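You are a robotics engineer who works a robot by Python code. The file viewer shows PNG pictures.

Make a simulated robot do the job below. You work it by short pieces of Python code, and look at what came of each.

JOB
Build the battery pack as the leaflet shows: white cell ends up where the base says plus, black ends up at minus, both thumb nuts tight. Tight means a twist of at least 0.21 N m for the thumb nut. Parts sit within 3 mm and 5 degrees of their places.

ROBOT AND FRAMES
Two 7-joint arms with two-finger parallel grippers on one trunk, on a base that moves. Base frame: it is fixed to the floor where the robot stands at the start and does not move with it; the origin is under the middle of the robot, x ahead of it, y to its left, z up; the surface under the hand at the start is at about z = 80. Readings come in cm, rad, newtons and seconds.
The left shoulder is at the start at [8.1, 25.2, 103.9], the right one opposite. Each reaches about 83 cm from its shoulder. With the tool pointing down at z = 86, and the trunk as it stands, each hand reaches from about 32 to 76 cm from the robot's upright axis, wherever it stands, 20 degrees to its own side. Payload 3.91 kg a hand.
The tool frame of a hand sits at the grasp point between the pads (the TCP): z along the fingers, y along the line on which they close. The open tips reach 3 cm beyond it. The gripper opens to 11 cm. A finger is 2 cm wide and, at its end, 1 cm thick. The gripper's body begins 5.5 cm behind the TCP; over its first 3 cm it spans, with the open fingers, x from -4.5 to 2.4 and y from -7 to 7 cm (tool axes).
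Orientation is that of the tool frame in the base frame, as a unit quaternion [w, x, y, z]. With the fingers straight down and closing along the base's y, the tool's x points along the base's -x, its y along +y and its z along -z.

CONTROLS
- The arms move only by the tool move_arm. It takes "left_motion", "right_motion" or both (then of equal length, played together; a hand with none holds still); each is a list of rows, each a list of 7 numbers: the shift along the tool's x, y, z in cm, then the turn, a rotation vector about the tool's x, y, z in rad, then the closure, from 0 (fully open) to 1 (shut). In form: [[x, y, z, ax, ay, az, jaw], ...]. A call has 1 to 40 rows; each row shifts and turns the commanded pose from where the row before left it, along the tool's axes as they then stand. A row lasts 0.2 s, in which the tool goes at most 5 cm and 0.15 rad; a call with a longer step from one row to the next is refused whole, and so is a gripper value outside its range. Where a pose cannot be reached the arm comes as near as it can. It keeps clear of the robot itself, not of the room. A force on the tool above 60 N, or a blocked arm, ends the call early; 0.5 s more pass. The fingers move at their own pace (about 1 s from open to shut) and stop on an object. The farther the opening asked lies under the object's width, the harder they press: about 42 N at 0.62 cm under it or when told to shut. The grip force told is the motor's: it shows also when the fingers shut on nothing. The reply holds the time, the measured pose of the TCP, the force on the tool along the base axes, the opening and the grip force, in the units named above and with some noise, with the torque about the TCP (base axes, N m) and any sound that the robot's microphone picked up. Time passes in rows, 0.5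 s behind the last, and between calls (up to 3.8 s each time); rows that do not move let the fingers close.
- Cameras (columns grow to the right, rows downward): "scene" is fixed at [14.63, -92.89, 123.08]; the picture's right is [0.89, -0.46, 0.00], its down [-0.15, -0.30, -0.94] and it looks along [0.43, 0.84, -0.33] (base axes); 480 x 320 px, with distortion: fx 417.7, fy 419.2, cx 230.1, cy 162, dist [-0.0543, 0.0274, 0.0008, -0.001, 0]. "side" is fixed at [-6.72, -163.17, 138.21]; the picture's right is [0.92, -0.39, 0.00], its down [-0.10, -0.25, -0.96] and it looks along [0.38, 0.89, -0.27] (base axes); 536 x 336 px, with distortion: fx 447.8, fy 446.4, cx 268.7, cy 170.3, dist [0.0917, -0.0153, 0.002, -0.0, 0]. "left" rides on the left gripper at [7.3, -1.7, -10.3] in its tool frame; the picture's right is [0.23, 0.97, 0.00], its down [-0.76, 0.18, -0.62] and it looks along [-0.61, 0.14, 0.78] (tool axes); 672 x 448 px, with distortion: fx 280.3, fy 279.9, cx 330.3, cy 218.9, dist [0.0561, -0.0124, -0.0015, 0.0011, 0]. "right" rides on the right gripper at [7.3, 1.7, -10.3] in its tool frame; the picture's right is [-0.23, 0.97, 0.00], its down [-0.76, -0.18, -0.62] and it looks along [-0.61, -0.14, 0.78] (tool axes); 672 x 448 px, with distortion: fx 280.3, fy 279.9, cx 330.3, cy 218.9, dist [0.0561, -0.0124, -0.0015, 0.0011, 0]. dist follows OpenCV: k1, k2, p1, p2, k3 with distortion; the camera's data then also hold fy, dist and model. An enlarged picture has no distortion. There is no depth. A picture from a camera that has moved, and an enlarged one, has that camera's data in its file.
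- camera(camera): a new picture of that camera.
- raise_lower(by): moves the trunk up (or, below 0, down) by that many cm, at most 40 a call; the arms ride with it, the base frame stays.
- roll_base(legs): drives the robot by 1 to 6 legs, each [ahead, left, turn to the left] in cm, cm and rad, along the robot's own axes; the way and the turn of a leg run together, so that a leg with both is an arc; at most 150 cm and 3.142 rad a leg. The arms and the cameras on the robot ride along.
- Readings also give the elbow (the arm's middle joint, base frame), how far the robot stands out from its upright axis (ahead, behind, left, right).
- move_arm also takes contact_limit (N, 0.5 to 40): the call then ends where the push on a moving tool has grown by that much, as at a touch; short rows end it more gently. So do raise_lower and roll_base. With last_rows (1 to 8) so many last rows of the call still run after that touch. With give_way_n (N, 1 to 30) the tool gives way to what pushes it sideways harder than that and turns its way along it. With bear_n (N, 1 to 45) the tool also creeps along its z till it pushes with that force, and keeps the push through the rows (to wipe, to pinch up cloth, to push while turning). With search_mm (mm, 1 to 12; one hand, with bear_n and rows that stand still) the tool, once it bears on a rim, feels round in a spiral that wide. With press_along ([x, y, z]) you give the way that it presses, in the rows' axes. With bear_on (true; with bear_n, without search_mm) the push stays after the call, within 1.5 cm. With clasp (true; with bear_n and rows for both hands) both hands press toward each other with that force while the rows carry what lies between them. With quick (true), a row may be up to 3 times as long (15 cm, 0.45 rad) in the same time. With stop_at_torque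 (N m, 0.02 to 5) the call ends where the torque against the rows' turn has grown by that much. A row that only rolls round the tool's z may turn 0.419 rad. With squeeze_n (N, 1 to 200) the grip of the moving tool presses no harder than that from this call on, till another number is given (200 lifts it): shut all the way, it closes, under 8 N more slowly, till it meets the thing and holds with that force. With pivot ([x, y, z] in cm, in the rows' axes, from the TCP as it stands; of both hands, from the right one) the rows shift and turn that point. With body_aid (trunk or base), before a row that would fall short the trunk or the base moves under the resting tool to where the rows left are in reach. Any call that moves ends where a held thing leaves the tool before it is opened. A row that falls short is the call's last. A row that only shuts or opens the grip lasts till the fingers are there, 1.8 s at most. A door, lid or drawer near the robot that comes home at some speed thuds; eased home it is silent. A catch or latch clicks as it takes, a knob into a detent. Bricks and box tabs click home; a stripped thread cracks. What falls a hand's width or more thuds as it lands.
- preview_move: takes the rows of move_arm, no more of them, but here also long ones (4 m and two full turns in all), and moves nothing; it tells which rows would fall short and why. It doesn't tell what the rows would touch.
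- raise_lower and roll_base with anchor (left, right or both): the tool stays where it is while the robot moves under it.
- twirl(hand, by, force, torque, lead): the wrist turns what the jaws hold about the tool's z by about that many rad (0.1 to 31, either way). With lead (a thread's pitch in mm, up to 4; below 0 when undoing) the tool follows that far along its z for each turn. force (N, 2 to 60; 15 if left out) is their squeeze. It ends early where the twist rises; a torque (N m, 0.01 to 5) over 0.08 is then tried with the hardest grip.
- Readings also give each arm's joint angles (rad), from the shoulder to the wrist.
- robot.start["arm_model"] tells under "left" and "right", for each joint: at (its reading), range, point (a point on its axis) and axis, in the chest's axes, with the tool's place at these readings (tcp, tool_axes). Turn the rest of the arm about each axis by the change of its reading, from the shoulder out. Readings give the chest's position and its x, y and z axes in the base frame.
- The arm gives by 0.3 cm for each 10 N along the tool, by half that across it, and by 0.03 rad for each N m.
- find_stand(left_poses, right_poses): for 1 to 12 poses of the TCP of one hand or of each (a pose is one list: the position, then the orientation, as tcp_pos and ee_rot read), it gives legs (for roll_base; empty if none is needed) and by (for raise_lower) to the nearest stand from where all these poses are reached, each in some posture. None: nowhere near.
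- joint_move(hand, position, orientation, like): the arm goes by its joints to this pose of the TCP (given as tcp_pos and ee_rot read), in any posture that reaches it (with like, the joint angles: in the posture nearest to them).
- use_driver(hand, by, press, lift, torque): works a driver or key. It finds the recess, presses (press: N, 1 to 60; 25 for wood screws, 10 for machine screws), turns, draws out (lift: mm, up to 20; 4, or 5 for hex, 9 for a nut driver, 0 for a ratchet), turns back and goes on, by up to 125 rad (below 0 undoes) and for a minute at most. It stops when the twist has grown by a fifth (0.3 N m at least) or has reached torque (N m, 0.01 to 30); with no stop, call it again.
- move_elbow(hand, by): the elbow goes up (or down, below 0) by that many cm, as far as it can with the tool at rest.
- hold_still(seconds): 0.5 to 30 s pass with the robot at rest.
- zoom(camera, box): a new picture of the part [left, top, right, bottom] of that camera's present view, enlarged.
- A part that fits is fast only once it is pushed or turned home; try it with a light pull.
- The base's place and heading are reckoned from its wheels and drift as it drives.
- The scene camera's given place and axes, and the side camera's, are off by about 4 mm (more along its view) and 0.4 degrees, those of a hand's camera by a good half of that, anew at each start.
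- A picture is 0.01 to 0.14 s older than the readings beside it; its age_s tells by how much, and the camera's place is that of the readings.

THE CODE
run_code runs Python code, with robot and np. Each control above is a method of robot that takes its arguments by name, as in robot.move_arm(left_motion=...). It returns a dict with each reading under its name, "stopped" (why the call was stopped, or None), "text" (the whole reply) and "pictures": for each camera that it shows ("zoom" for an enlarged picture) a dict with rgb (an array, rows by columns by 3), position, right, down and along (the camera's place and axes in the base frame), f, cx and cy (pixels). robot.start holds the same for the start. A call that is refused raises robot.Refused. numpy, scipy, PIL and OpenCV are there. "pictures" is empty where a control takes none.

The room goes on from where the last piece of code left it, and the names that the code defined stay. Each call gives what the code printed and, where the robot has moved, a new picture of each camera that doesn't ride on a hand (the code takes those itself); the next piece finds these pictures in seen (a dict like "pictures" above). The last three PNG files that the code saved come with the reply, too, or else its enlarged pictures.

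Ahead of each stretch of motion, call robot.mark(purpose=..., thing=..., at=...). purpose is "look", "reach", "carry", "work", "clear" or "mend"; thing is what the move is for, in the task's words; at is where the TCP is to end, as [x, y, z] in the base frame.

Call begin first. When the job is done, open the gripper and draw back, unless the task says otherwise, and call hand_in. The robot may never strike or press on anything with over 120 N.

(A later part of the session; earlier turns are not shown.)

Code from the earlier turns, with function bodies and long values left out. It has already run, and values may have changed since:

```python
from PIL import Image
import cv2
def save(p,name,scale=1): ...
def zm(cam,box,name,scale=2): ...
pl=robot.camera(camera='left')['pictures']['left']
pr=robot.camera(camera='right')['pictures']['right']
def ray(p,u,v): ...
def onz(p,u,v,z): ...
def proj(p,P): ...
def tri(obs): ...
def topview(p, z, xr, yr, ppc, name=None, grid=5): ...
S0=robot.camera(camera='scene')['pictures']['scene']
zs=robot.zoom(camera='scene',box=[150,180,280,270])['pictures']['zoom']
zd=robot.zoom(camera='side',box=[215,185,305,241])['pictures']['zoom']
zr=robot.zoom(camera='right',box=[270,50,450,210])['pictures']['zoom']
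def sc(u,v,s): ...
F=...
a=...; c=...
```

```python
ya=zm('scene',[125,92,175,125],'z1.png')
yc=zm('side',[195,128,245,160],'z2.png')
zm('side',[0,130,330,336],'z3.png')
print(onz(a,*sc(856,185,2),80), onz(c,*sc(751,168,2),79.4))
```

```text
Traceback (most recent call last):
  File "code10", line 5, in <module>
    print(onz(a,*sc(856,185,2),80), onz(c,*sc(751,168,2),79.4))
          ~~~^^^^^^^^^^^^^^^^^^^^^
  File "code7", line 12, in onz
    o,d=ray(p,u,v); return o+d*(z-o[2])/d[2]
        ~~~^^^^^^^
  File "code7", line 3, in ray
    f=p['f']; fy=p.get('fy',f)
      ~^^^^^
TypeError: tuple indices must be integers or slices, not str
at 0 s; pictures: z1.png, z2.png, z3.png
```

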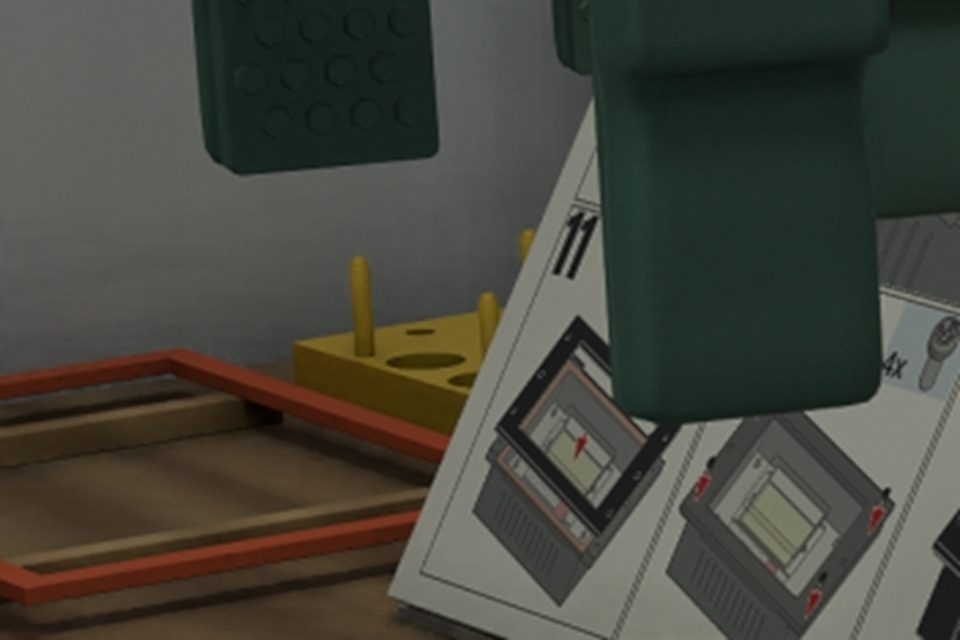

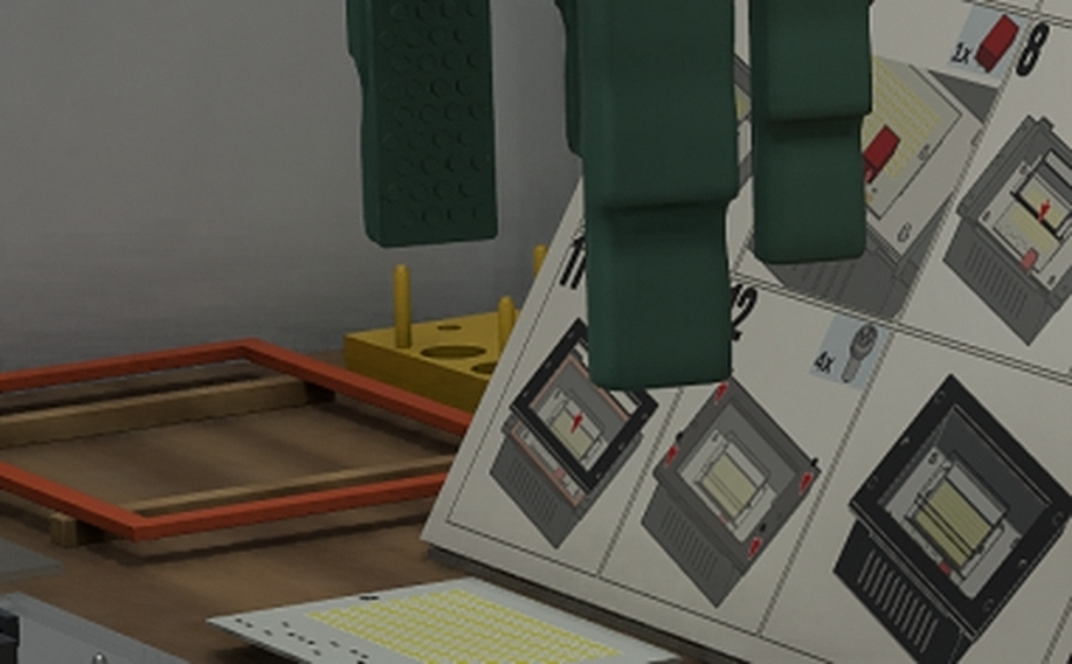

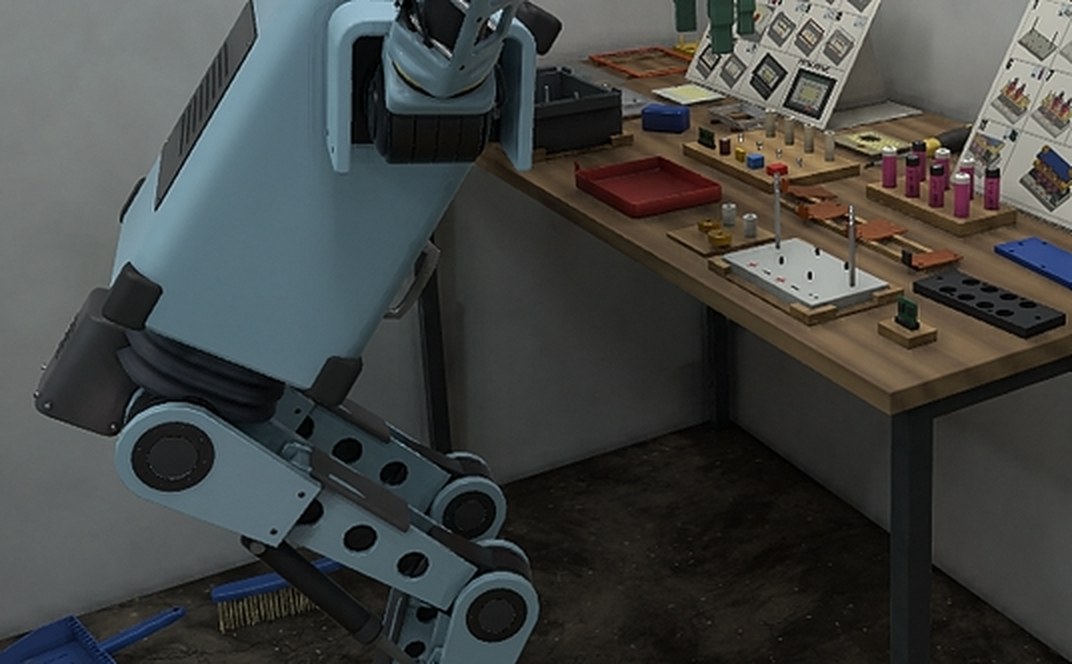

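```python
for z in (81.2,81.4,81.6):
  print(z,'corner',onz(ya,*sc(295,343,2),z), onz(yc,*sc(346,334,2),z-0.6))
  print('  rodhole',onz(ya,*sc(421,332,2),z), onz(yc,*sc(449,327,2),z-0.6))
print(tri([(ya,*sc(421,332,2)),(yc,*sc(449,327,2))]))
print('leaflet corner',onz(ya,*sc(392,598,2),80.4), onz(yc,*sc(424,542,2),79.8))
zf=robot.zoom(camera='side',box=[0,130,330,336])['pictures']['zoom']
for n,(u,v) in dict(wall1=(0,638),wall2=(230,570),wall3=(520,478),legback=(720,425),brush=(335,575),brush2=(215,630),pan=(182,615),pan2=(100,655),wallb=(1070,650),wallb2=(935,570)).items():
    print(n,onz(zf,*sc(u,v,2),0))
for n,(u,v) in dict(tc=(890,392),tfl=(482,152)).items():
    print(n,onz(zf,*sc(u,v,2),79.5))
th=np.arctan2(43.03-41.113,-(-28.327+20.095)); print(np.degrees(th))
zm('side',[100,40,330,184],'z1.png')
```

```text
81.2 corner [65.229 97.649 81.2  ] [65.146 96.78  80.6  ]
  rodhole [68.353 97.472 81.2  ] [68.216 96.543 80.6  ]
81.4 corner [64.988 96.739 81.4  ] [64.896 95.877 80.8  ]
  rodhole [68.096 96.563 81.4  ] [67.956 95.641 80.8  ]
81.6 corner [64.746 95.83  81.6  ] [64.647 94.975 81.   ]
  rodhole [67.84  95.654 81.6  ] [67.696 94.74  81.   ]
(array([54.661, 49.263, 91.447]), [0.366, 0.366])
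leaflet corner [60.858 74.632 80.4  ] [60.733 73.704 79.8  ]
wall1 [-53.686  73.629   0.   ]
wall2 [-20.23   80.313   0.   ]
wall3 [30.954 92.86   0.   ]
legback [72.798 98.949  0.   ]
brush [-3.884 71.74   0.   ]
brush2 [-22.521  62.717   0.   ]
pan [-27.444  69.209   0.   ]
pan2 [-38.867  62.614   0.   ]
wallb [99.849  5.222  0.   ]
wallb2 [90.231 33.516  0.   ]
tc [ 43.393 -51.631  79.5  ]
tfl [21.422 42.647 79.5  ]
13.10893687920313
at 0 s; pictures: z1.png
```

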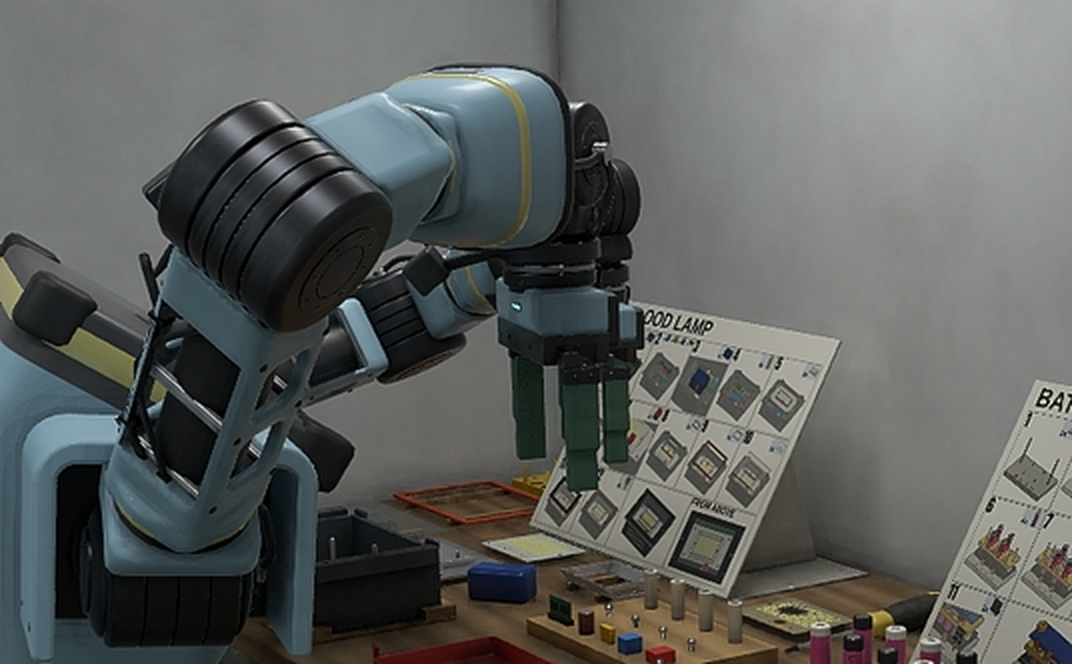

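```python
from scipy.spatial.transform import Rotation as Rot
def ony(p,u,v,y):
    o,d=ray(p,u,v); return o+d*(y-o[1])/d[1]
for n,(u,v,y) in dict(yokeF=(525,168,-27),yokeB=(338,170,-27),motor=(440,162,-27),torsoF1=(470,168,-10),torsoF2=(385,310,-10),handle=(438,260,0),knee=(538,600,-12),kneeL=(505,505,12),hipback=(35,395,-8)).items():
    print(n,ony(zf,*sc(u,v,2),y))
TH=np.radians(13.0)
EA=np.array([np.cos(TH),np.sin(TH),0]); EB=np.array([-np.sin(TH),np.cos(TH),0]); EZ=np.array([0,0,1.])
def W(a,b,z): return a*EA+b*EB+z*EZ
def AB(P): P=np.array(P); return np.array([P@EA,P@EB,P[2]])
def Rdown(yaw): # yaw=0: tool x along -x, y along +y
    return Rot.from_euler('z',yaw).as_matrix()@np.diag([-1.,1,-1])
def quat(R):
    q=Rot.from_matrix(R).as_quat(); return [float(q[3]),float(q[0]),float(q[1]),float(q[2])]
def Rq(q): return Rot.from_quat([q[1],q[2],q[3],q[0]]).as_matrix()
def pose(P,R): return [float(x) for x in P]+quat(R)
for yaw in (TH+np.pi/2,TH-np.pi/2):
    r=robot.find_stand(left_poses=[pose(W(88.2,70.3,83.3),Rdown(yaw)),pose(W(88.2,70.3,93),Rdown(yaw))]); print(r['text'])
zs2=zm('scene',[30,100,130,167],'z1.png')
print(AB(onz(zs2,*sc(600,600,2),80.3)))
```

```text
yokeF [ 15.821 -27.     97.315]
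yokeB [ -1.061 -27.     99.131]
motor [  7.989 -27.     98.835]
torsoF1 [ 12.856 -10.     92.896]
torsoF2 [  2.94 -10.    78.23]
handle [ 9.812  0.    79.452]
knee [ 16.602 -12.     40.651]
kneeL [16.896 12.    40.192]
hipback [-30.813  -8.     73.78 ]
legs: [[15.0, 37.5, 0.0]]
by: 10.0
legs: [[15.0, 37.5, 0.0]]
by: 10.0
[38.83  25.706 80.3  ]
at 0 s; pictures: scene, side, z1.png
```

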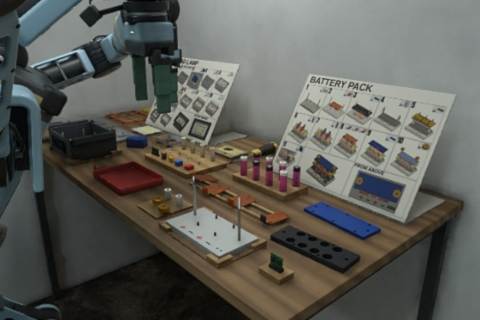

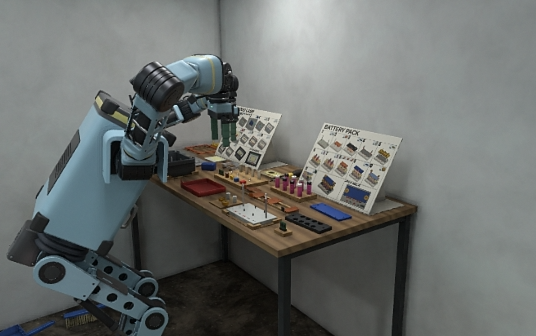

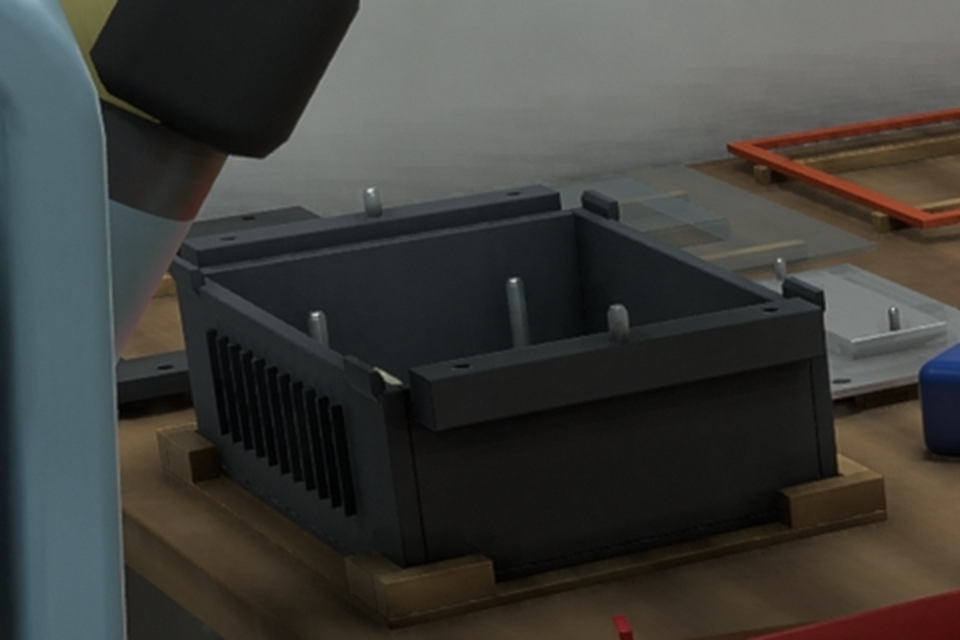

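```python
L1=zm('left',[150,55,310,165],'z1.png',1.5)
Sb=zm('scene',[190,165,260,212],'z2.png',2)
Sc=zm('scene',[240,195,300,235],'z3.png',2)
```

```text
at 0 s; pictures: z1.png, z2.png, z3.png
```

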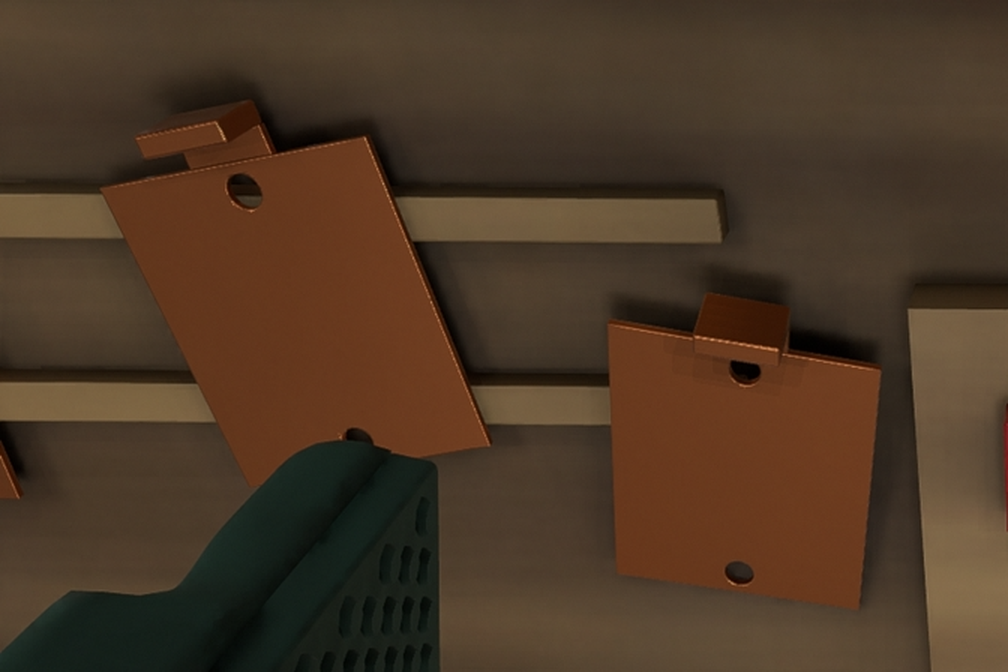

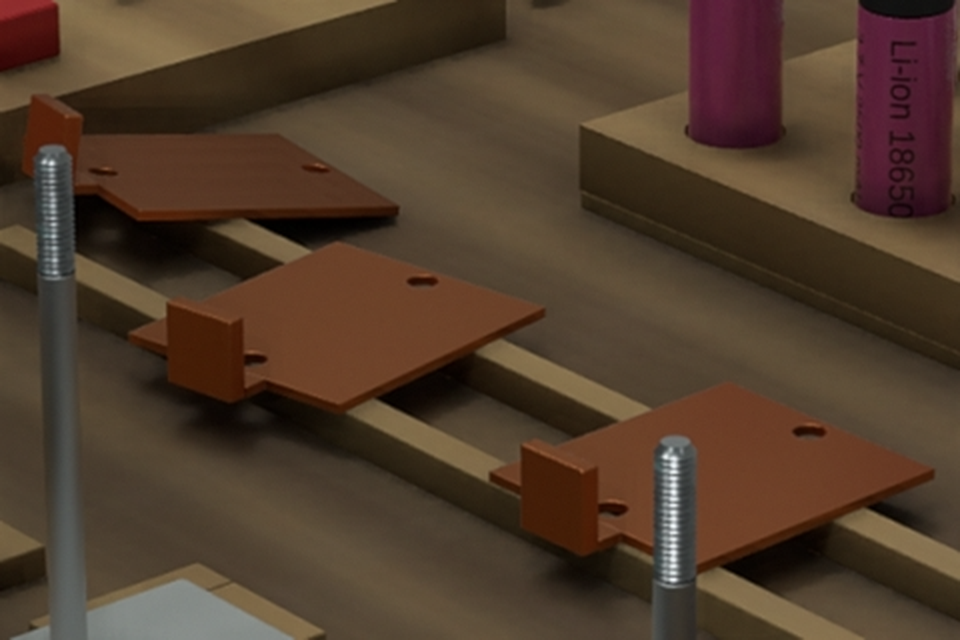

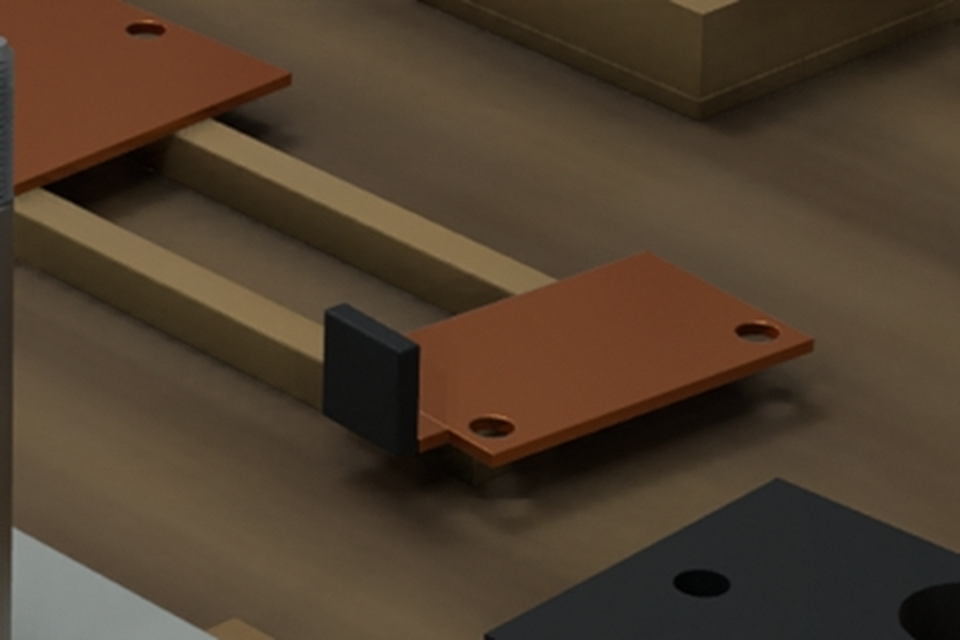

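```python
pts={'c_fl':((131,333),(367,137)),'c_fr':((340,405),(101,188)),'c_bl':((339,242),(490,444)),'hf':((254,357),(245,191)),'tab_top_fr':((231,321),(137,138)),'tab_top_fl':((168,303),(217,122)),'tab_top_bl':((181,298),(226,142)),'tab_top_br':((243,316),(144,158)),'tab_bot_fl':((168,380),(251,100)),
't_fr':((139,212),(610,322)),'t_br':((398,207),(618,573)),'t_bl':((277,134),(860,607)),'t_hf':((103,171),(745,371)),'t_hb':((316,167),(739,573)),'t_tab_fr':((70,115),(695,337)),'t_tab_fl':((32,96),(779,349))}
T={}
for k,(u,v) in pts.items():
    X,e=tri([(Sb,*sc(*u,2)),(L1,*sc(*v,1.5))]); T[k]=X; print(k,X,AB(X),e)
d=lambda a,b:np.linalg.norm(T[a]-T[b])
print(d('c_fl','c_fr'),d('c_fl','c_bl'),d('tab_top_fr','tab_top_fl'),d('tab_top_fl','tab_top_bl'),d('t_hf','t_hb'),d('t_fr','t_br'),d('t_br','t_bl'))
e1=(T['c_bl']-T['c_fl']);e1/=np.linalg.norm(e1); e2=np.cross(EZ,e1); o=(T['c_fl']+T['c_fr'])/2
for k in list(pts)[:9]: print(k,(T[k]-o)@e1,(T[k]-o)@e2,(T[k]-o)[2])
```

```text
c_fl [52.353 -2.363 81.225] [ 50.48  -14.079  81.225] [0.089, 0.089]
c_fr [54.374 -7.152 81.221] [ 51.371 -19.2    81.221] [0.113, 0.113]
c_bl [57.652 -0.156 81.237] [ 56.14  -13.121  81.237] [0.113, 0.113]
hf [53.826 -4.569 81.273] [ 51.419 -16.56   81.273] [0.129, 0.129]
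tab_top_fr [52.868 -5.77  82.641] [ 50.215 -17.515  82.641] [0.11, 0.11]
tab_top_fl [52.262 -4.399 82.615] [ 49.933 -16.042  82.615] [0.075, 0.075]
tab_top_bl [52.566 -4.28  82.607] [ 50.256 -15.995  82.607] [0.081, 0.081]
tab_top_br [53.16  -5.678 82.653] [ 50.521 -17.491  82.653] [0.098, 0.098]
tab_bot_fl [52.222 -4.4   81.096] [ 49.894 -16.034  81.096] [0.076, 0.076]
t_fr [54.492  2.159 81.641] [ 53.581 -10.155  81.641] [0.074, 0.074]
t_br [60.17   2.381 80.61 ] [ 59.164 -11.215  80.61 ] [0.082, 0.082]
t_bl [59.869  7.53  80.449] [60.028 -6.13  80.449] [0.09, 0.09]
t_hf [54.85   4.735 81.54 ] [54.509 -7.725 81.54 ] [0.049, 0.049]
t_hb [59.545  4.914 80.692] [59.124 -8.607 80.692] [0.086, 0.086]
t_tab_fr [53.855  3.987 83.147] [53.372 -8.23  83.147] [0.073, 0.073]
t_tab_fl [53.711  5.502 83.075] [53.572 -6.721 83.075] [0.036, 0.036]
5.19841602914548 5.740491894428877 1.5000241558473166 0.32694888848666714 4.774298875564315 5.7749465450979045 5.1605495690648855
c_fl -0.012370741643876281 2.5991720930304036 0.0016720715376976614
c_fr 0.01237074164387611 -2.599172093030404 -0.0016720715376976614
c_bl 5.728121152785001 2.599172093030403 0.013931916501121577
hf 0.499708547140797 -0.004196589229728134 0.05020514164279177
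tab_top_fr -0.8429735251556191 -0.744835128651357 1.4180931836338146
tab_top_fl -0.8761024464537677 0.7545966558112381 1.3921572305028462
tab_top_bl -0.5493426037524026 0.7474179143529588 1.384367093662803
tab_top_br -0.537943075927841 -0.7719332572749213 1.429928069320411
tab_bot_fl -0.9159949596855136 0.76865826448882 -0.12710591538382232
at 0 s; pictures: none, as the robot has not moved
```

```python
from scipy.optimize import least_squares
AM=robot.start['arm_model']
def fk(hand,q,chest):
    m=AM[hand]; R=np.eye(3); t=np.zeros(3); pts=[]
    for i in range(7):
        p=np.array(m['point'][i]); ax=np.array(m['axis'][i]); ax=ax/np.linalg.norm(ax)
        pts.append(R@p+t)
        Ri=Rot.from_rotvec(ax*(q[i]-m['at'][i])).as_matrix()
        t=R@(p-Ri@p)+t; R=R@Ri
    P=R@np.array(m['tcp'])+t; Rt=R@np.array(m['tool_axes']).T
    cp,cR=chest
    return cR@P+cp, cR@Rt, np.array([cR@p+cp for p in pts])
def chest_of(r): return np.array(r['chest position']), np.array(r['chest axes']).T
def ik(hand,P,R,q0,chest,w=0.02):
    lo,hi=np.array(AM[hand]['range']).T; q0=np.clip(q0,lo+0.011,hi-0.011)
    def f(q):
        p,r,_=fk(hand,q,chest); return np.r_[(p-P),20*Rot.from_matrix(r@R.T).as_rotvec(),w*(q-q0)]
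    s=least_squares(f,q0,bounds=(lo+0.01,hi-0.01)); return s.x,np.linalg.norm(s.fun[:6])
st=robot.start; C0=chest_of(st)
print(fk('left',st['left_joint angles'],C0))
def chest_at(a,b,h,C=C0,dz=0):
    Rz=Rot.from_euler('z',h).as_matrix(); return Rz@(C[0]-np.array([-0.24,0.03,0]))+W(a,b,dz), Rz@C[1]
rng=np.random.default_rng(0)
def sols(hand,P,R,chest,n=25):
    lo,hi=np.array(AM[hand]['range']).T; out=[]
    for i in range(n):
        q,e=ik(hand,P,R,rng.uniform(lo,hi),chest,w=0.001)
        if e<0.05: out.append(q)
    return out
ch=chest_at(18,30,0)
print('shoulder',AB(fk('left',st['left_joint angles'],ch)[2][1]))
for P in (W(88.2,70.3,83.3),W(72,69,97)):
    for q in sorted(sols('left',P,Rdown(TH+np.pi/2),ch),key=lambda q:q[2]): print(q,AB(fk('left',q,ch)[2][3]))
    print()
```

```text
(array([ 49.403,  10.637, 105.142]), array([[-1.   ,  0.001,  0.001],
       [ 0.001,  1.   ,  0.001],
       [-0.001,  0.001, -1.   ]]), array([[  8.106,  18.11 , 103.873],
       [  8.106,  25.11 , 103.873],
       [ 17.029,  29.254, 105.579],
       [ 38.785,  36.372, 110.824],
       [ 44.043,  28.869, 115.491],
       [ 49.387,  10.624, 124.141],
       [ 49.387,  10.627, 118.643]]))
shoulder [ 31.773  52.56  103.873]
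[ 2.505  0.917 -2.341  0.991  2.029 -1.295  1.725] [ 58.216  72.227 109.379]
[ 2.299  0.991 -1.901  0.991  1.753 -1.438  1.773] [ 57.705  73.539 105.822]
[ 2.198  1.003 -1.707  0.99  -1.497  1.498 -1.361] [ 57.597  73.757 104.3  ]
[ 2.023  1.    -1.375  0.99  -1.677  1.6   -1.363] [ 57.534  73.728 101.714]
[ 1.575  0.68  -0.147  0.991 -2.606  1.997 -1.621] [59.278 67.317 91.95 ]
[-0.457  2.556 -0.039  0.99  -0.286  1.046 -1.736] [ 60.694  64.874 115.202]
[-0.457  2.556 -0.039  0.99  -0.286  1.046 -1.736] [ 60.694  64.874 115.202]
[-0.49   2.38   0.329  0.99  -0.714  1.138 -1.546] [ 59.325  69.045 113.122]
[-0.579  2.265  0.649  0.991  2.142 -1.244  1.695] [ 58.496  71.45  110.617]
[ 1.735  0.224  0.768  0.991  2.479  1.964 -2.184] [63.183 54.965 92.734]
[-0.705  2.191  0.958  0.99  -1.218  1.348 -1.394] [ 57.991  72.839 108.084]
[ 1.91   0.103  1.153  0.991  2.029  1.787 -2.334] [64.45  51.313 97.013]
[-0.931  2.139  1.412  0.991  1.657 -1.491  1.781] [ 57.602  73.747 104.477]
[ 2.069  0.06   1.462  0.991 -1.434 -1.618  0.755] [ 64.985  49.984 101.275]
[ 2.221  0.065  1.749  0.991 -1.724 -1.454  0.757] [ 65.059  50.116 105.435]
[ 2.384  0.122  2.072  0.991 -2.067 -1.277  0.818] [ 64.644  51.826 109.819]
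[ 2.442  0.159  2.197  0.991  0.93   1.215 -2.282] [ 64.342  52.925 111.323]

[ 2.908  1.417 -2.044  1.775  1.732 -1.814  2.148] [ 45.491  82.726 108.14 ]
[ 2.609  1.431 -1.707  1.774 -1.444  1.862 -0.986] [ 45.911  82.691 106.81 ]
[ 2.39   1.432 -1.463  1.775  1.675 -1.895  2.16 ] [ 46.198  82.628 105.927]
[ 2.232  1.427 -1.287  1.774 -1.484  1.919 -0.98 ] [ 46.429  82.553 105.279]
[ 2.018  1.414 -1.044  1.775  1.631 -1.956  2.165] [ 46.784  82.408 104.283]
[ 1.835  1.391 -0.829  1.774 -1.541  1.997 -0.975] [ 47.2    82.19  103.212]
[ 1.835  1.391 -0.829  1.774 -1.541  1.997 -0.975] [ 47.2    82.19  103.212]
[ 1.834  1.391 -0.829  1.775  1.601 -1.997  2.167] [ 47.195  82.193 103.21 ]
[ 1.834  1.391 -0.829  1.775  1.601 -1.997  2.167] [ 47.195  82.193 103.21 ]
[ 1.834  1.391 -0.829  1.775  1.601 -1.997  2.167] [ 47.195  82.193 103.21 ]
[ 0.373  2.556 -0.307  1.775  2.584 -1.021  1.64 ] [ 44.426  69.304 129.871]
[ 0.382  2.533 -0.29   1.775  2.552 -1.035  1.665] [ 44.273  69.928 129.534]
[ 0.427  2.389 -0.186  1.775  2.368 -1.136  1.805] [ 43.53   73.616 126.998]
[ 0.026  1.756  0.795  1.774 -1.369  1.757 -1.004] [ 45.047  82.66  109.719]
[ 2.1   -0.17   1.137  1.775  1.541  1.997 -2.943] [ 63.537  42.214 103.215]
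[ 2.133 -0.184  1.175  1.775  1.513  1.958 -2.941] [ 63.402  41.794 104.232]
[-0.345  1.717  1.225  1.774 -1.423  1.833 -0.991] [ 45.659  82.719 107.607]
[-1.142  1.73   2.119  1.775  1.628 -1.96   2.165] [ 46.82   82.39  104.185]
at 0 s; pictures: none, as the robot has not moved
```

```python
def rows_between(P0,R0,P1,R1,n,jaw):
    out=[];Rc=R0;Pc=np.array(P0,float); rv=Rot.from_matrix(R1@R0.T).as_rotvec()
    for i in range(1,n+1):
        Pn=np.array(P0)+(np.array(P1)-np.array(P0))*i/n; Rn=Rot.from_rotvec(rv*i/n).as_matrix()@R0
        out.append([float(x) for x in np.r_[Rc.T@(Pn-Pc),Rot.from_matrix(Rc.T@Rn).as_rotvec(),jaw]]); Pc,Rc=Pn,Rn
    return out
def torobot(P,R,a,b,h):
    Rz=Rot.from_euler('z',-h).as_matrix(); return Rz@(np.array(P)-W(a,b,0))+np.array([-0.24,0.03,0]),Rz@R
for (a0,b0,h) in [(17,24,0),(17,22,-0.1),(16,24,-0.2),(17,28,0)]:
    Ry=Rdown(TH+np.pi/2)
    P1,R1=torobot(W(77,66,102),Ry,a0,b0,h); P2,R2=torobot(W(88.2,70.3,92),Ry,a0,b0,h); P3,R3=torobot(W(88.2,70.3,83.2),Ry,a0,b0,h)
    rows=rows_between(st['left_tcp_pos'],Rq(st['left_ee_rot']),P1,R1,4,0)+rows_between(P1,R1,P2,R2,2,0)+rows_between(P2,R2,P3,R3,1,0)
    print((a0,b0,h),robot.preview_move(left_motion=rows)['text'])
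    print('   ',robot.find_stand(left_poses=[pose(P3,R3)])['text'].replace('\n',' '))
    ch=chest_at(a0,b0,h); q=np.array(st['left_joint angles']); p,r,_=fk('left',q,ch)
    path=[(p,r),(W(77,66,102),Ry),(W(88.2,70.3,92),Ry),(W(88.2,70.3,83.2),Ry)]
    for (Pa,Ra),(Pb,Rb) in zip(path[:-1],path[1:]):
        rv=Rot.from_matrix(Rb@Ra.T).as_rotvec(); mx=0
        for s in np.linspace(0.1,1,10):
            q,e=ik('left',Pa+(Pb-Pa)*s,Rot.from_rotvec(rv*s).as_matrix()@Ra,q,ch); mx=max(mx,AB(fk('left',q,ch)[2][3])[1])
        print('    ',q,round(e,2),AB(fk('left',q,ch)[2][3]),round(mx,1))
zt=zm('scene',[140,40,260,120],'z1.png'); zu=zm('side',[205,90,295,146],'z2.png')
```

```text
(17, 24, 0) every row is in reach
    legs: [[7.5, 7.5, 0.0]] by: 0.0
     [ 2.462  1.25  -1.444  1.391 -1.547  1.997 -1.191] 0.0 [ 49.943  73.576 108.23 ] 73.6
     [ 2.28   0.927 -1.525  0.652 -1.641  1.717 -1.622] 0.0 [ 57.973  65.751 106.743] 73.2
     [ 2.105  0.955 -1.522  0.702 -1.595  1.551 -1.598] 0.0 [ 57.584  66.474 102.873] 66.5
(17, 22, -0.1) every row is in reach
    legs: [[7.5, 7.5, 0.0]] by: 0.0
     [ 2.851  1.424 -1.841  1.417 -1.537  1.997 -1.257] 0.0 [ 49.514  71.768 108.201] 71.8
     [ 2.487  1.111 -1.927  0.721 -1.431  1.64  -1.655] 0.0 [ 57.943  64.774 108.466] 71.5
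     [ 2.301  1.138 -1.935  0.765 -1.359  1.453 -1.64 ] 0.0 [ 57.897  65.269 105.172] 65.3
(16, 24, -0.2) left hand would fall short: row 4 (row 4: joint 1, 6 at its end (1 is at the shoulder); short by 11.3 cm and 0.401 rad; another posture of the arm reaches the last pose; with body_aid the robot looks for a place from which the rows are in reach)
    legs: [[7.5, 7.5, 0.0]] by: 0.0
     [ 2.957  1.562 -1.875  1.489 -1.605  1.997 -1.226] 2.0 [ 50.334  72.464 105.501] 72.5
     [ 2.62   1.259 -2.037  0.833 -1.453  1.646 -1.598] 0.0 [ 57.689  66.487 108.352] 72.1
     [ 2.426  1.283 -2.07   0.871 -1.356  1.437 -1.589] 0.0 [ 57.733  66.804 105.665] 66.9
(17, 28, 0) every row is in reach
    legs: [[7.5, 7.5, 0.0]] by: 0.0
     [ 2.421  1.21  -1.398  1.463 -1.518  1.997 -1.071] 0.0 [ 51.078  76.747 108.15 ] 76.7
     [ 2.256  0.944 -1.484  0.815 -1.643  1.732 -1.476] 0.0 [ 57.699  70.195 106.293] 76.4
     [ 2.089  0.966 -1.494  0.853 -1.614  1.561 -1.458] 0.0 [ 57.345  70.779 102.637] 70.8
at 0 s; pictures: scene, side, z1.png, z2.png
```

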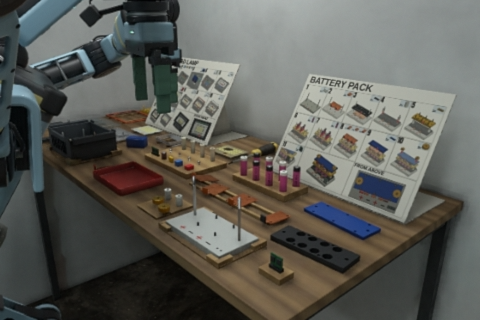

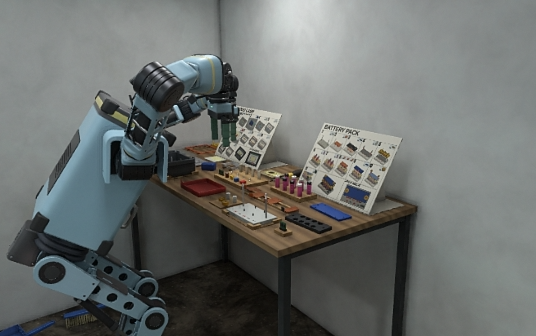

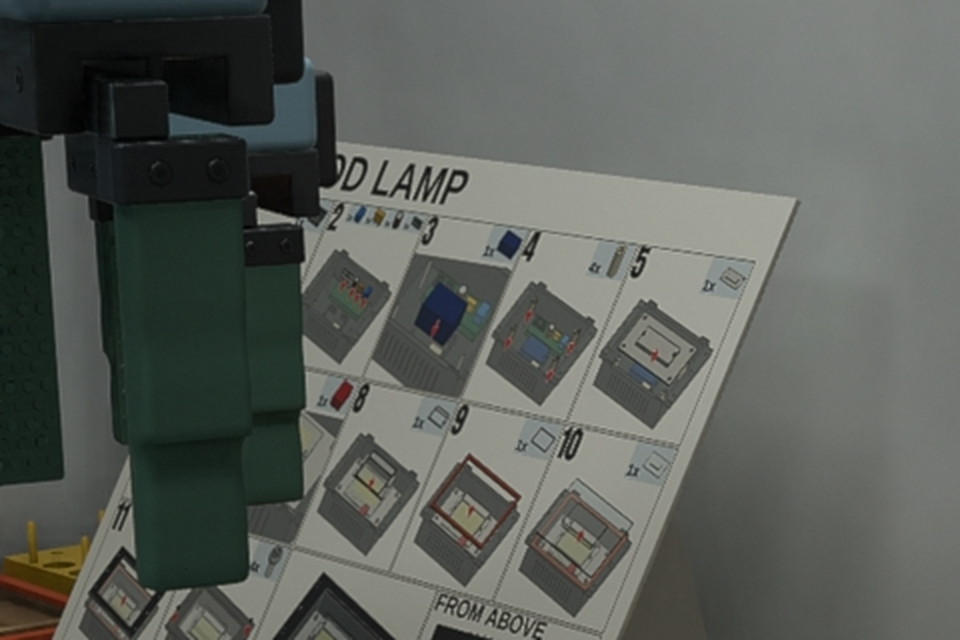

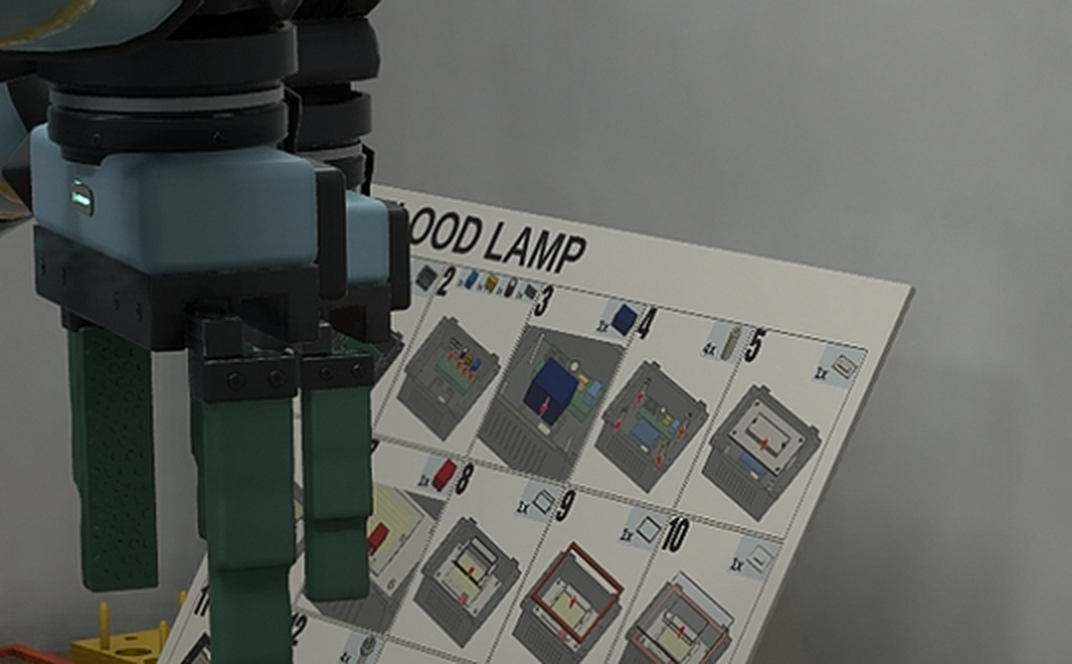

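```python
def onb(p,u,v,b):
    o,d=ray(p,u,v); return o+d*(b-o@EB)/(d@EB)
print('leaflet top',AB(onb(zt,*sc(797,199,2),16.4)),AB(onb(zu,*sc(911,286,2),16.4)))
from scipy.spatial.transform import Slerp
STATE={'r':robot.start}
JAW={'left':0.0,'right':0.0}
def upd(r):
    if 'left_tcp_pos' in r: STATE['r']=r
    return r
def cur(h):
    r=STATE['r']; return np.array(r[h+'_tcp_pos'],float),Rq(r[h+'_ee_rot'])
def jw(w): return float(np.clip(1-w/11.0,0,1))
def plan(h,wps,v=3.5,w=0.13,blend=3.0,n=None,start=None,ease=True):
    """wps: list of (P,R or None,jaw or None); returns poses along a smooth path"""
    P,R=start if start else cur(h); K=[(P,R,JAW[h])]
    for p,r,j in wps: K.append((np.array(p,float),K[-1][1] if r is None else r,K[-1][2] if j is None else j))
    L=[max(np.linalg.norm(b[0]-a[0]),v/w*Rot.from_matrix(b[1]@a[1].T).magnitude(),1e-3) for a,b in zip(K[:-1],K[1:])]
    S=np.r_[0,np.cumsum(L)]
    sl=Slerp(S,Rot.from_matrix([k[1] for k in K])); PP=np.array([k[0] for k in K]); JJ=np.array([k[2] for k in K])
    def lin(s): return np.array([np.interp(s,S,PP[:,i]) for i in range(3)])
    def at(s):
        p=lin(s)
        for i in range(1,len(S)-1):
            b=min(blend,L[i-1]/2,L[i]/2)
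            if b>1e-6 and abs(s-S[i])<b:
                t=(s-S[i]+b)/(2*b); p=(1-t)**2*lin(S[i]-b)+2*t*(1-t)*PP[i]+t*t*lin(S[i]+b)
        return p,sl(min(s,S[-1])).as_matrix(),float(np.interp(s,S,JJ))
    def prof(n):
        if not ease or n<4: return np.ones(n)/n
        wt=np.ones(n); wt[0]=0.5; wt[-1]=0.35; wt[-2]=0.75; return wt/wt.sum()
    if n is None:
        n=1
        while prof(n).max()*S[-1]>v: n+=1
    ss=np.cumsum(prof(n))*S[-1]
    return [(P,R,JAW[h])]+[at(s) for s in ss]
def torows(poses):
    return [[float(x) for x in np.r_[a[1].T@(b[0]-a[0]),Rot.from_matrix(a[1].T@b[1]).as_rotvec(),b[2]]] for a,b in zip(poses[:-1],poses[1:])]
def rep(r,hs=('left','right')):
    s='t=%.1f stopped=%s'%(r['clock'],r['stopped'])
    for h in hs:
        R=Rq(r[h+'_ee_rot']); yaw=np.degrees(np.arctan2(-R[1,0],-R[0,0])-TH); 
        s+='\n %s ab=%s yaw=%.2f tilt(a,b)=%s F=%s M=%s open=%.2f grip=%.1f elbow=%s q=%s'%(h,AB(r[h+'_tcp_pos']),yaw,np.degrees(AB(R[:,2])[:2]).round(2),AB(r[h+'_contact_force']).round(1),AB(r[h+'_moment']).round(2),r[h+'_opening'],r[h+'_gripper_force'],AB(r[h+'_elbow']).round(1),np.array(r[h+'_joint angles']).round(2))
    extra=[l for l in r['text'].split('\n') if not any(l.startswith(k) for k in ('clock','left_','right_','trunk travel','robot x','stands out','chest '))]
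    print(s,'\n',' | '.join(extra))
def go(h,wps,hold=0,kw=None,**k):
    poses=plan(h,wps,**k); rows=torows(poses); rows+=[[0,0,0,0,0,0,rows[-1][6]]]*hold
    r=upd(robot.move_arm(**{h+'_motion':rows},**(kw or {}))); JAW[h]=rows[-1][6]; rep(r,(h,)); return r
def pv(h,wps,**k):
    rows=torows(plan(h,wps,**k)); print(len(rows),robot.preview_move(**{h+'_motion':rows})['text'])
def mark(p,t,at): robot.mark(purpose=p,thing=t,at=[float(x) for x in at])
RY=Rdown(TH+np.pi/2)
pv('left',[(W(69.5,46,99),RY,jw(9.0))])
```

```text
leaflet top [ 90.882  16.4   106.885] [ 90.784  16.4   105.981]
16 every row is in reach
at 0 s; pictures: scene, side
```

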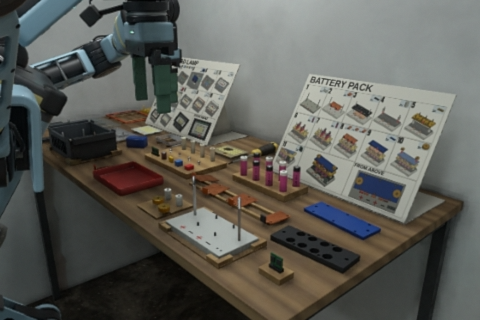

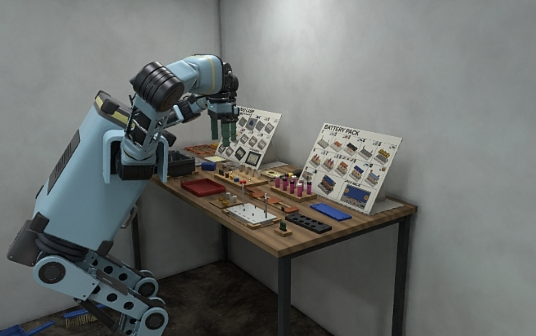

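```python
mark('reach','yellow cell holder',W(69.5,46,99))
r=go('left',[(W(69.5,46,99),RY,jw(9.0))])
p=robot.camera(camera='left')['pictures']['left']; save(p,'z1.png',1.5); LP=[(p,STATE['r'])]
print(r['stands out'],r['chest position'],r['robot x, y, heading'])
```

```text
t=3.7 stopped=None
 left ab=[69.472 45.97  98.86 ] yaw=89.91 tilt(a,b)=[-0.04 -0.32] F=[-0.   0.3  0.2] M=[-0.03 -0.    0.03] open=9.01 grip=0.1 elbow=[ 40.   42.4 110.2] q=[ 2.47  0.93 -1.65  0.69 -1.58  1.83 -1.6 ] 
 left joints allow a turn about the tool's z of: [1.396, -4.538]
[63.5, 31.6, 65.2, 55.2] [6.45, -0.01, 104.68] [-0.24, 0.03, -0.004]
at 4 s; pictures: scene, side, z1.png
```

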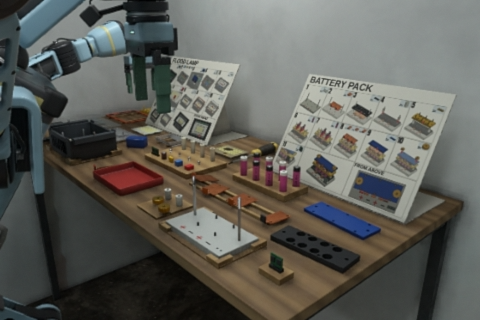

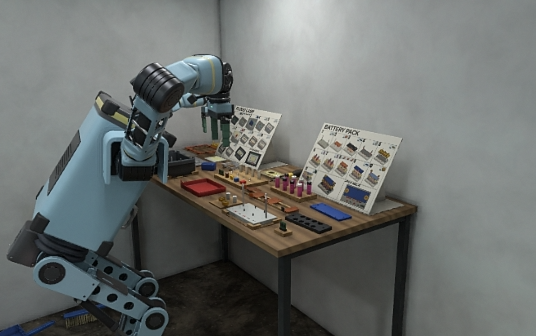

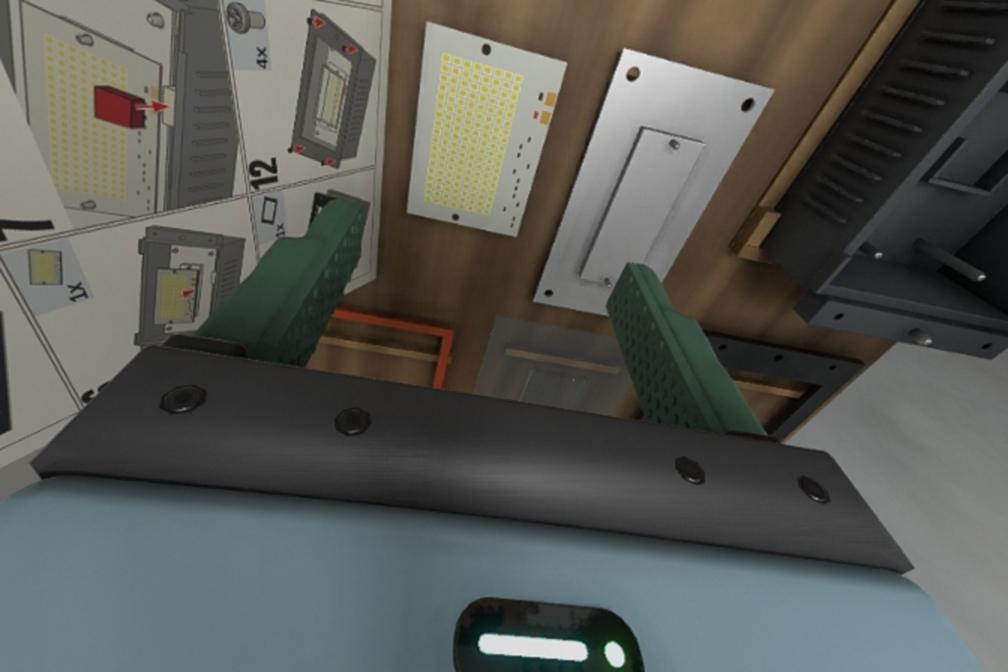

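```python
mark('reach','yellow cell holder',W(74.7,68.5,99))
r=upd(robot.roll_base(legs=[[0,23,0]])); rep(r,('left',)); print(r['robot x, y, heading'])
p=robot.camera(camera='left')['pictures']['left']; save(p,'z1.png',1.5); LP.append((p,STATE['r']))
def topAB(p,z,ar,br,ppc,name=None,grid=5):
    q=dict(p); Rz=Rot.from_euler('z',-TH).as_matrix()
    for k in ('position','right','down','along'): q[k]=Rz@np.array(p[k])
    return topview(q,z,ar,br,ppc,name,grid)
_=topAB(p,81.2,(50,105),(55,95),14,'z2.png')
```

```text
t=6.4 stopped=None
 left ab=[74.553 67.889 98.89 ] yaw=89.75 tilt(a,b)=[-0.04 -0.32] F=[0.2 0.1 0.4] M=[ 0.01 -0.    0.05] open=9.01 grip=0.1 elbow=[ 45.1  64.3 110.1] q=[ 2.47  0.93 -1.65  0.69 -1.58  1.82 -1.6 ] 
 
[0.35, 22.5, 0.0]
at 6 s; pictures: scene, side, z1.png, z2.png
```

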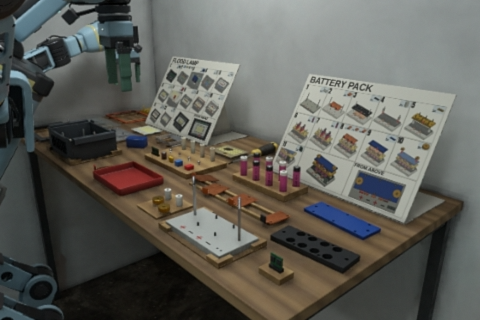

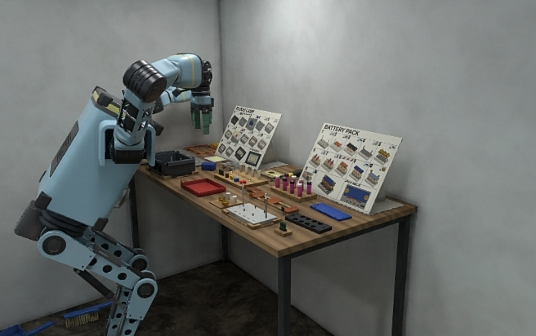

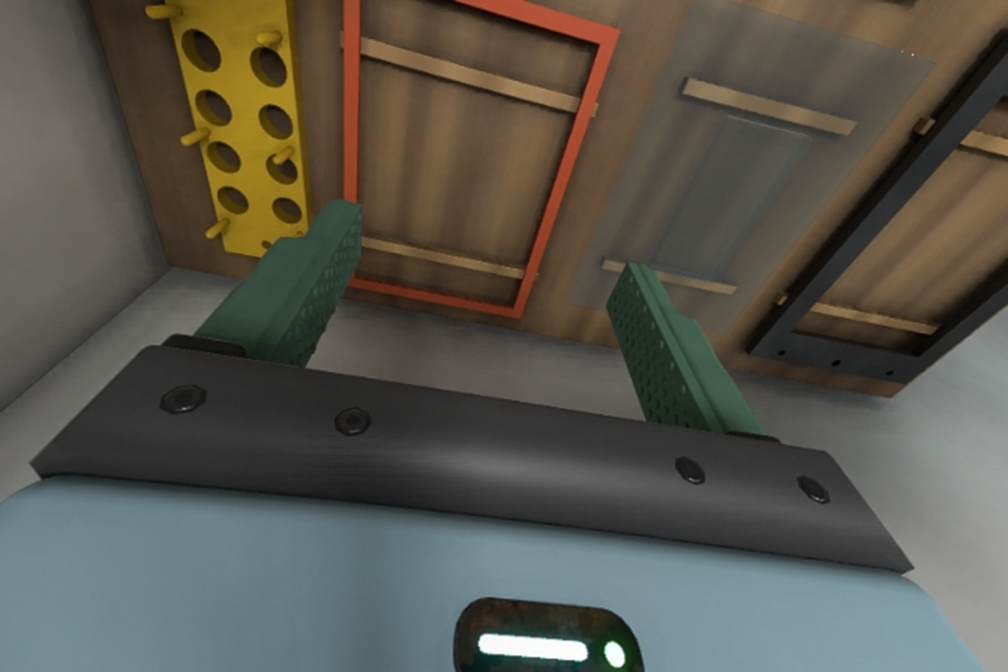

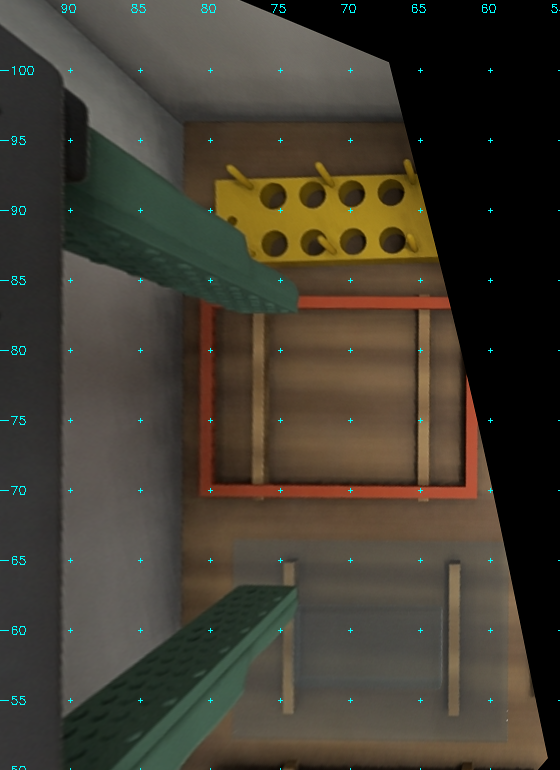

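```python
p=LP[-1][0]
zy=zm('left',[70,0,250,190],'z1.png',1.5)
zc=zm('scene',[120,0,200,130],'z2.png',2)
zw=zm('left',[0,130,180,300],'z3.png',1.5)
```

```text
at 6 s; pictures: z1.png, z2.png, z3.png
```

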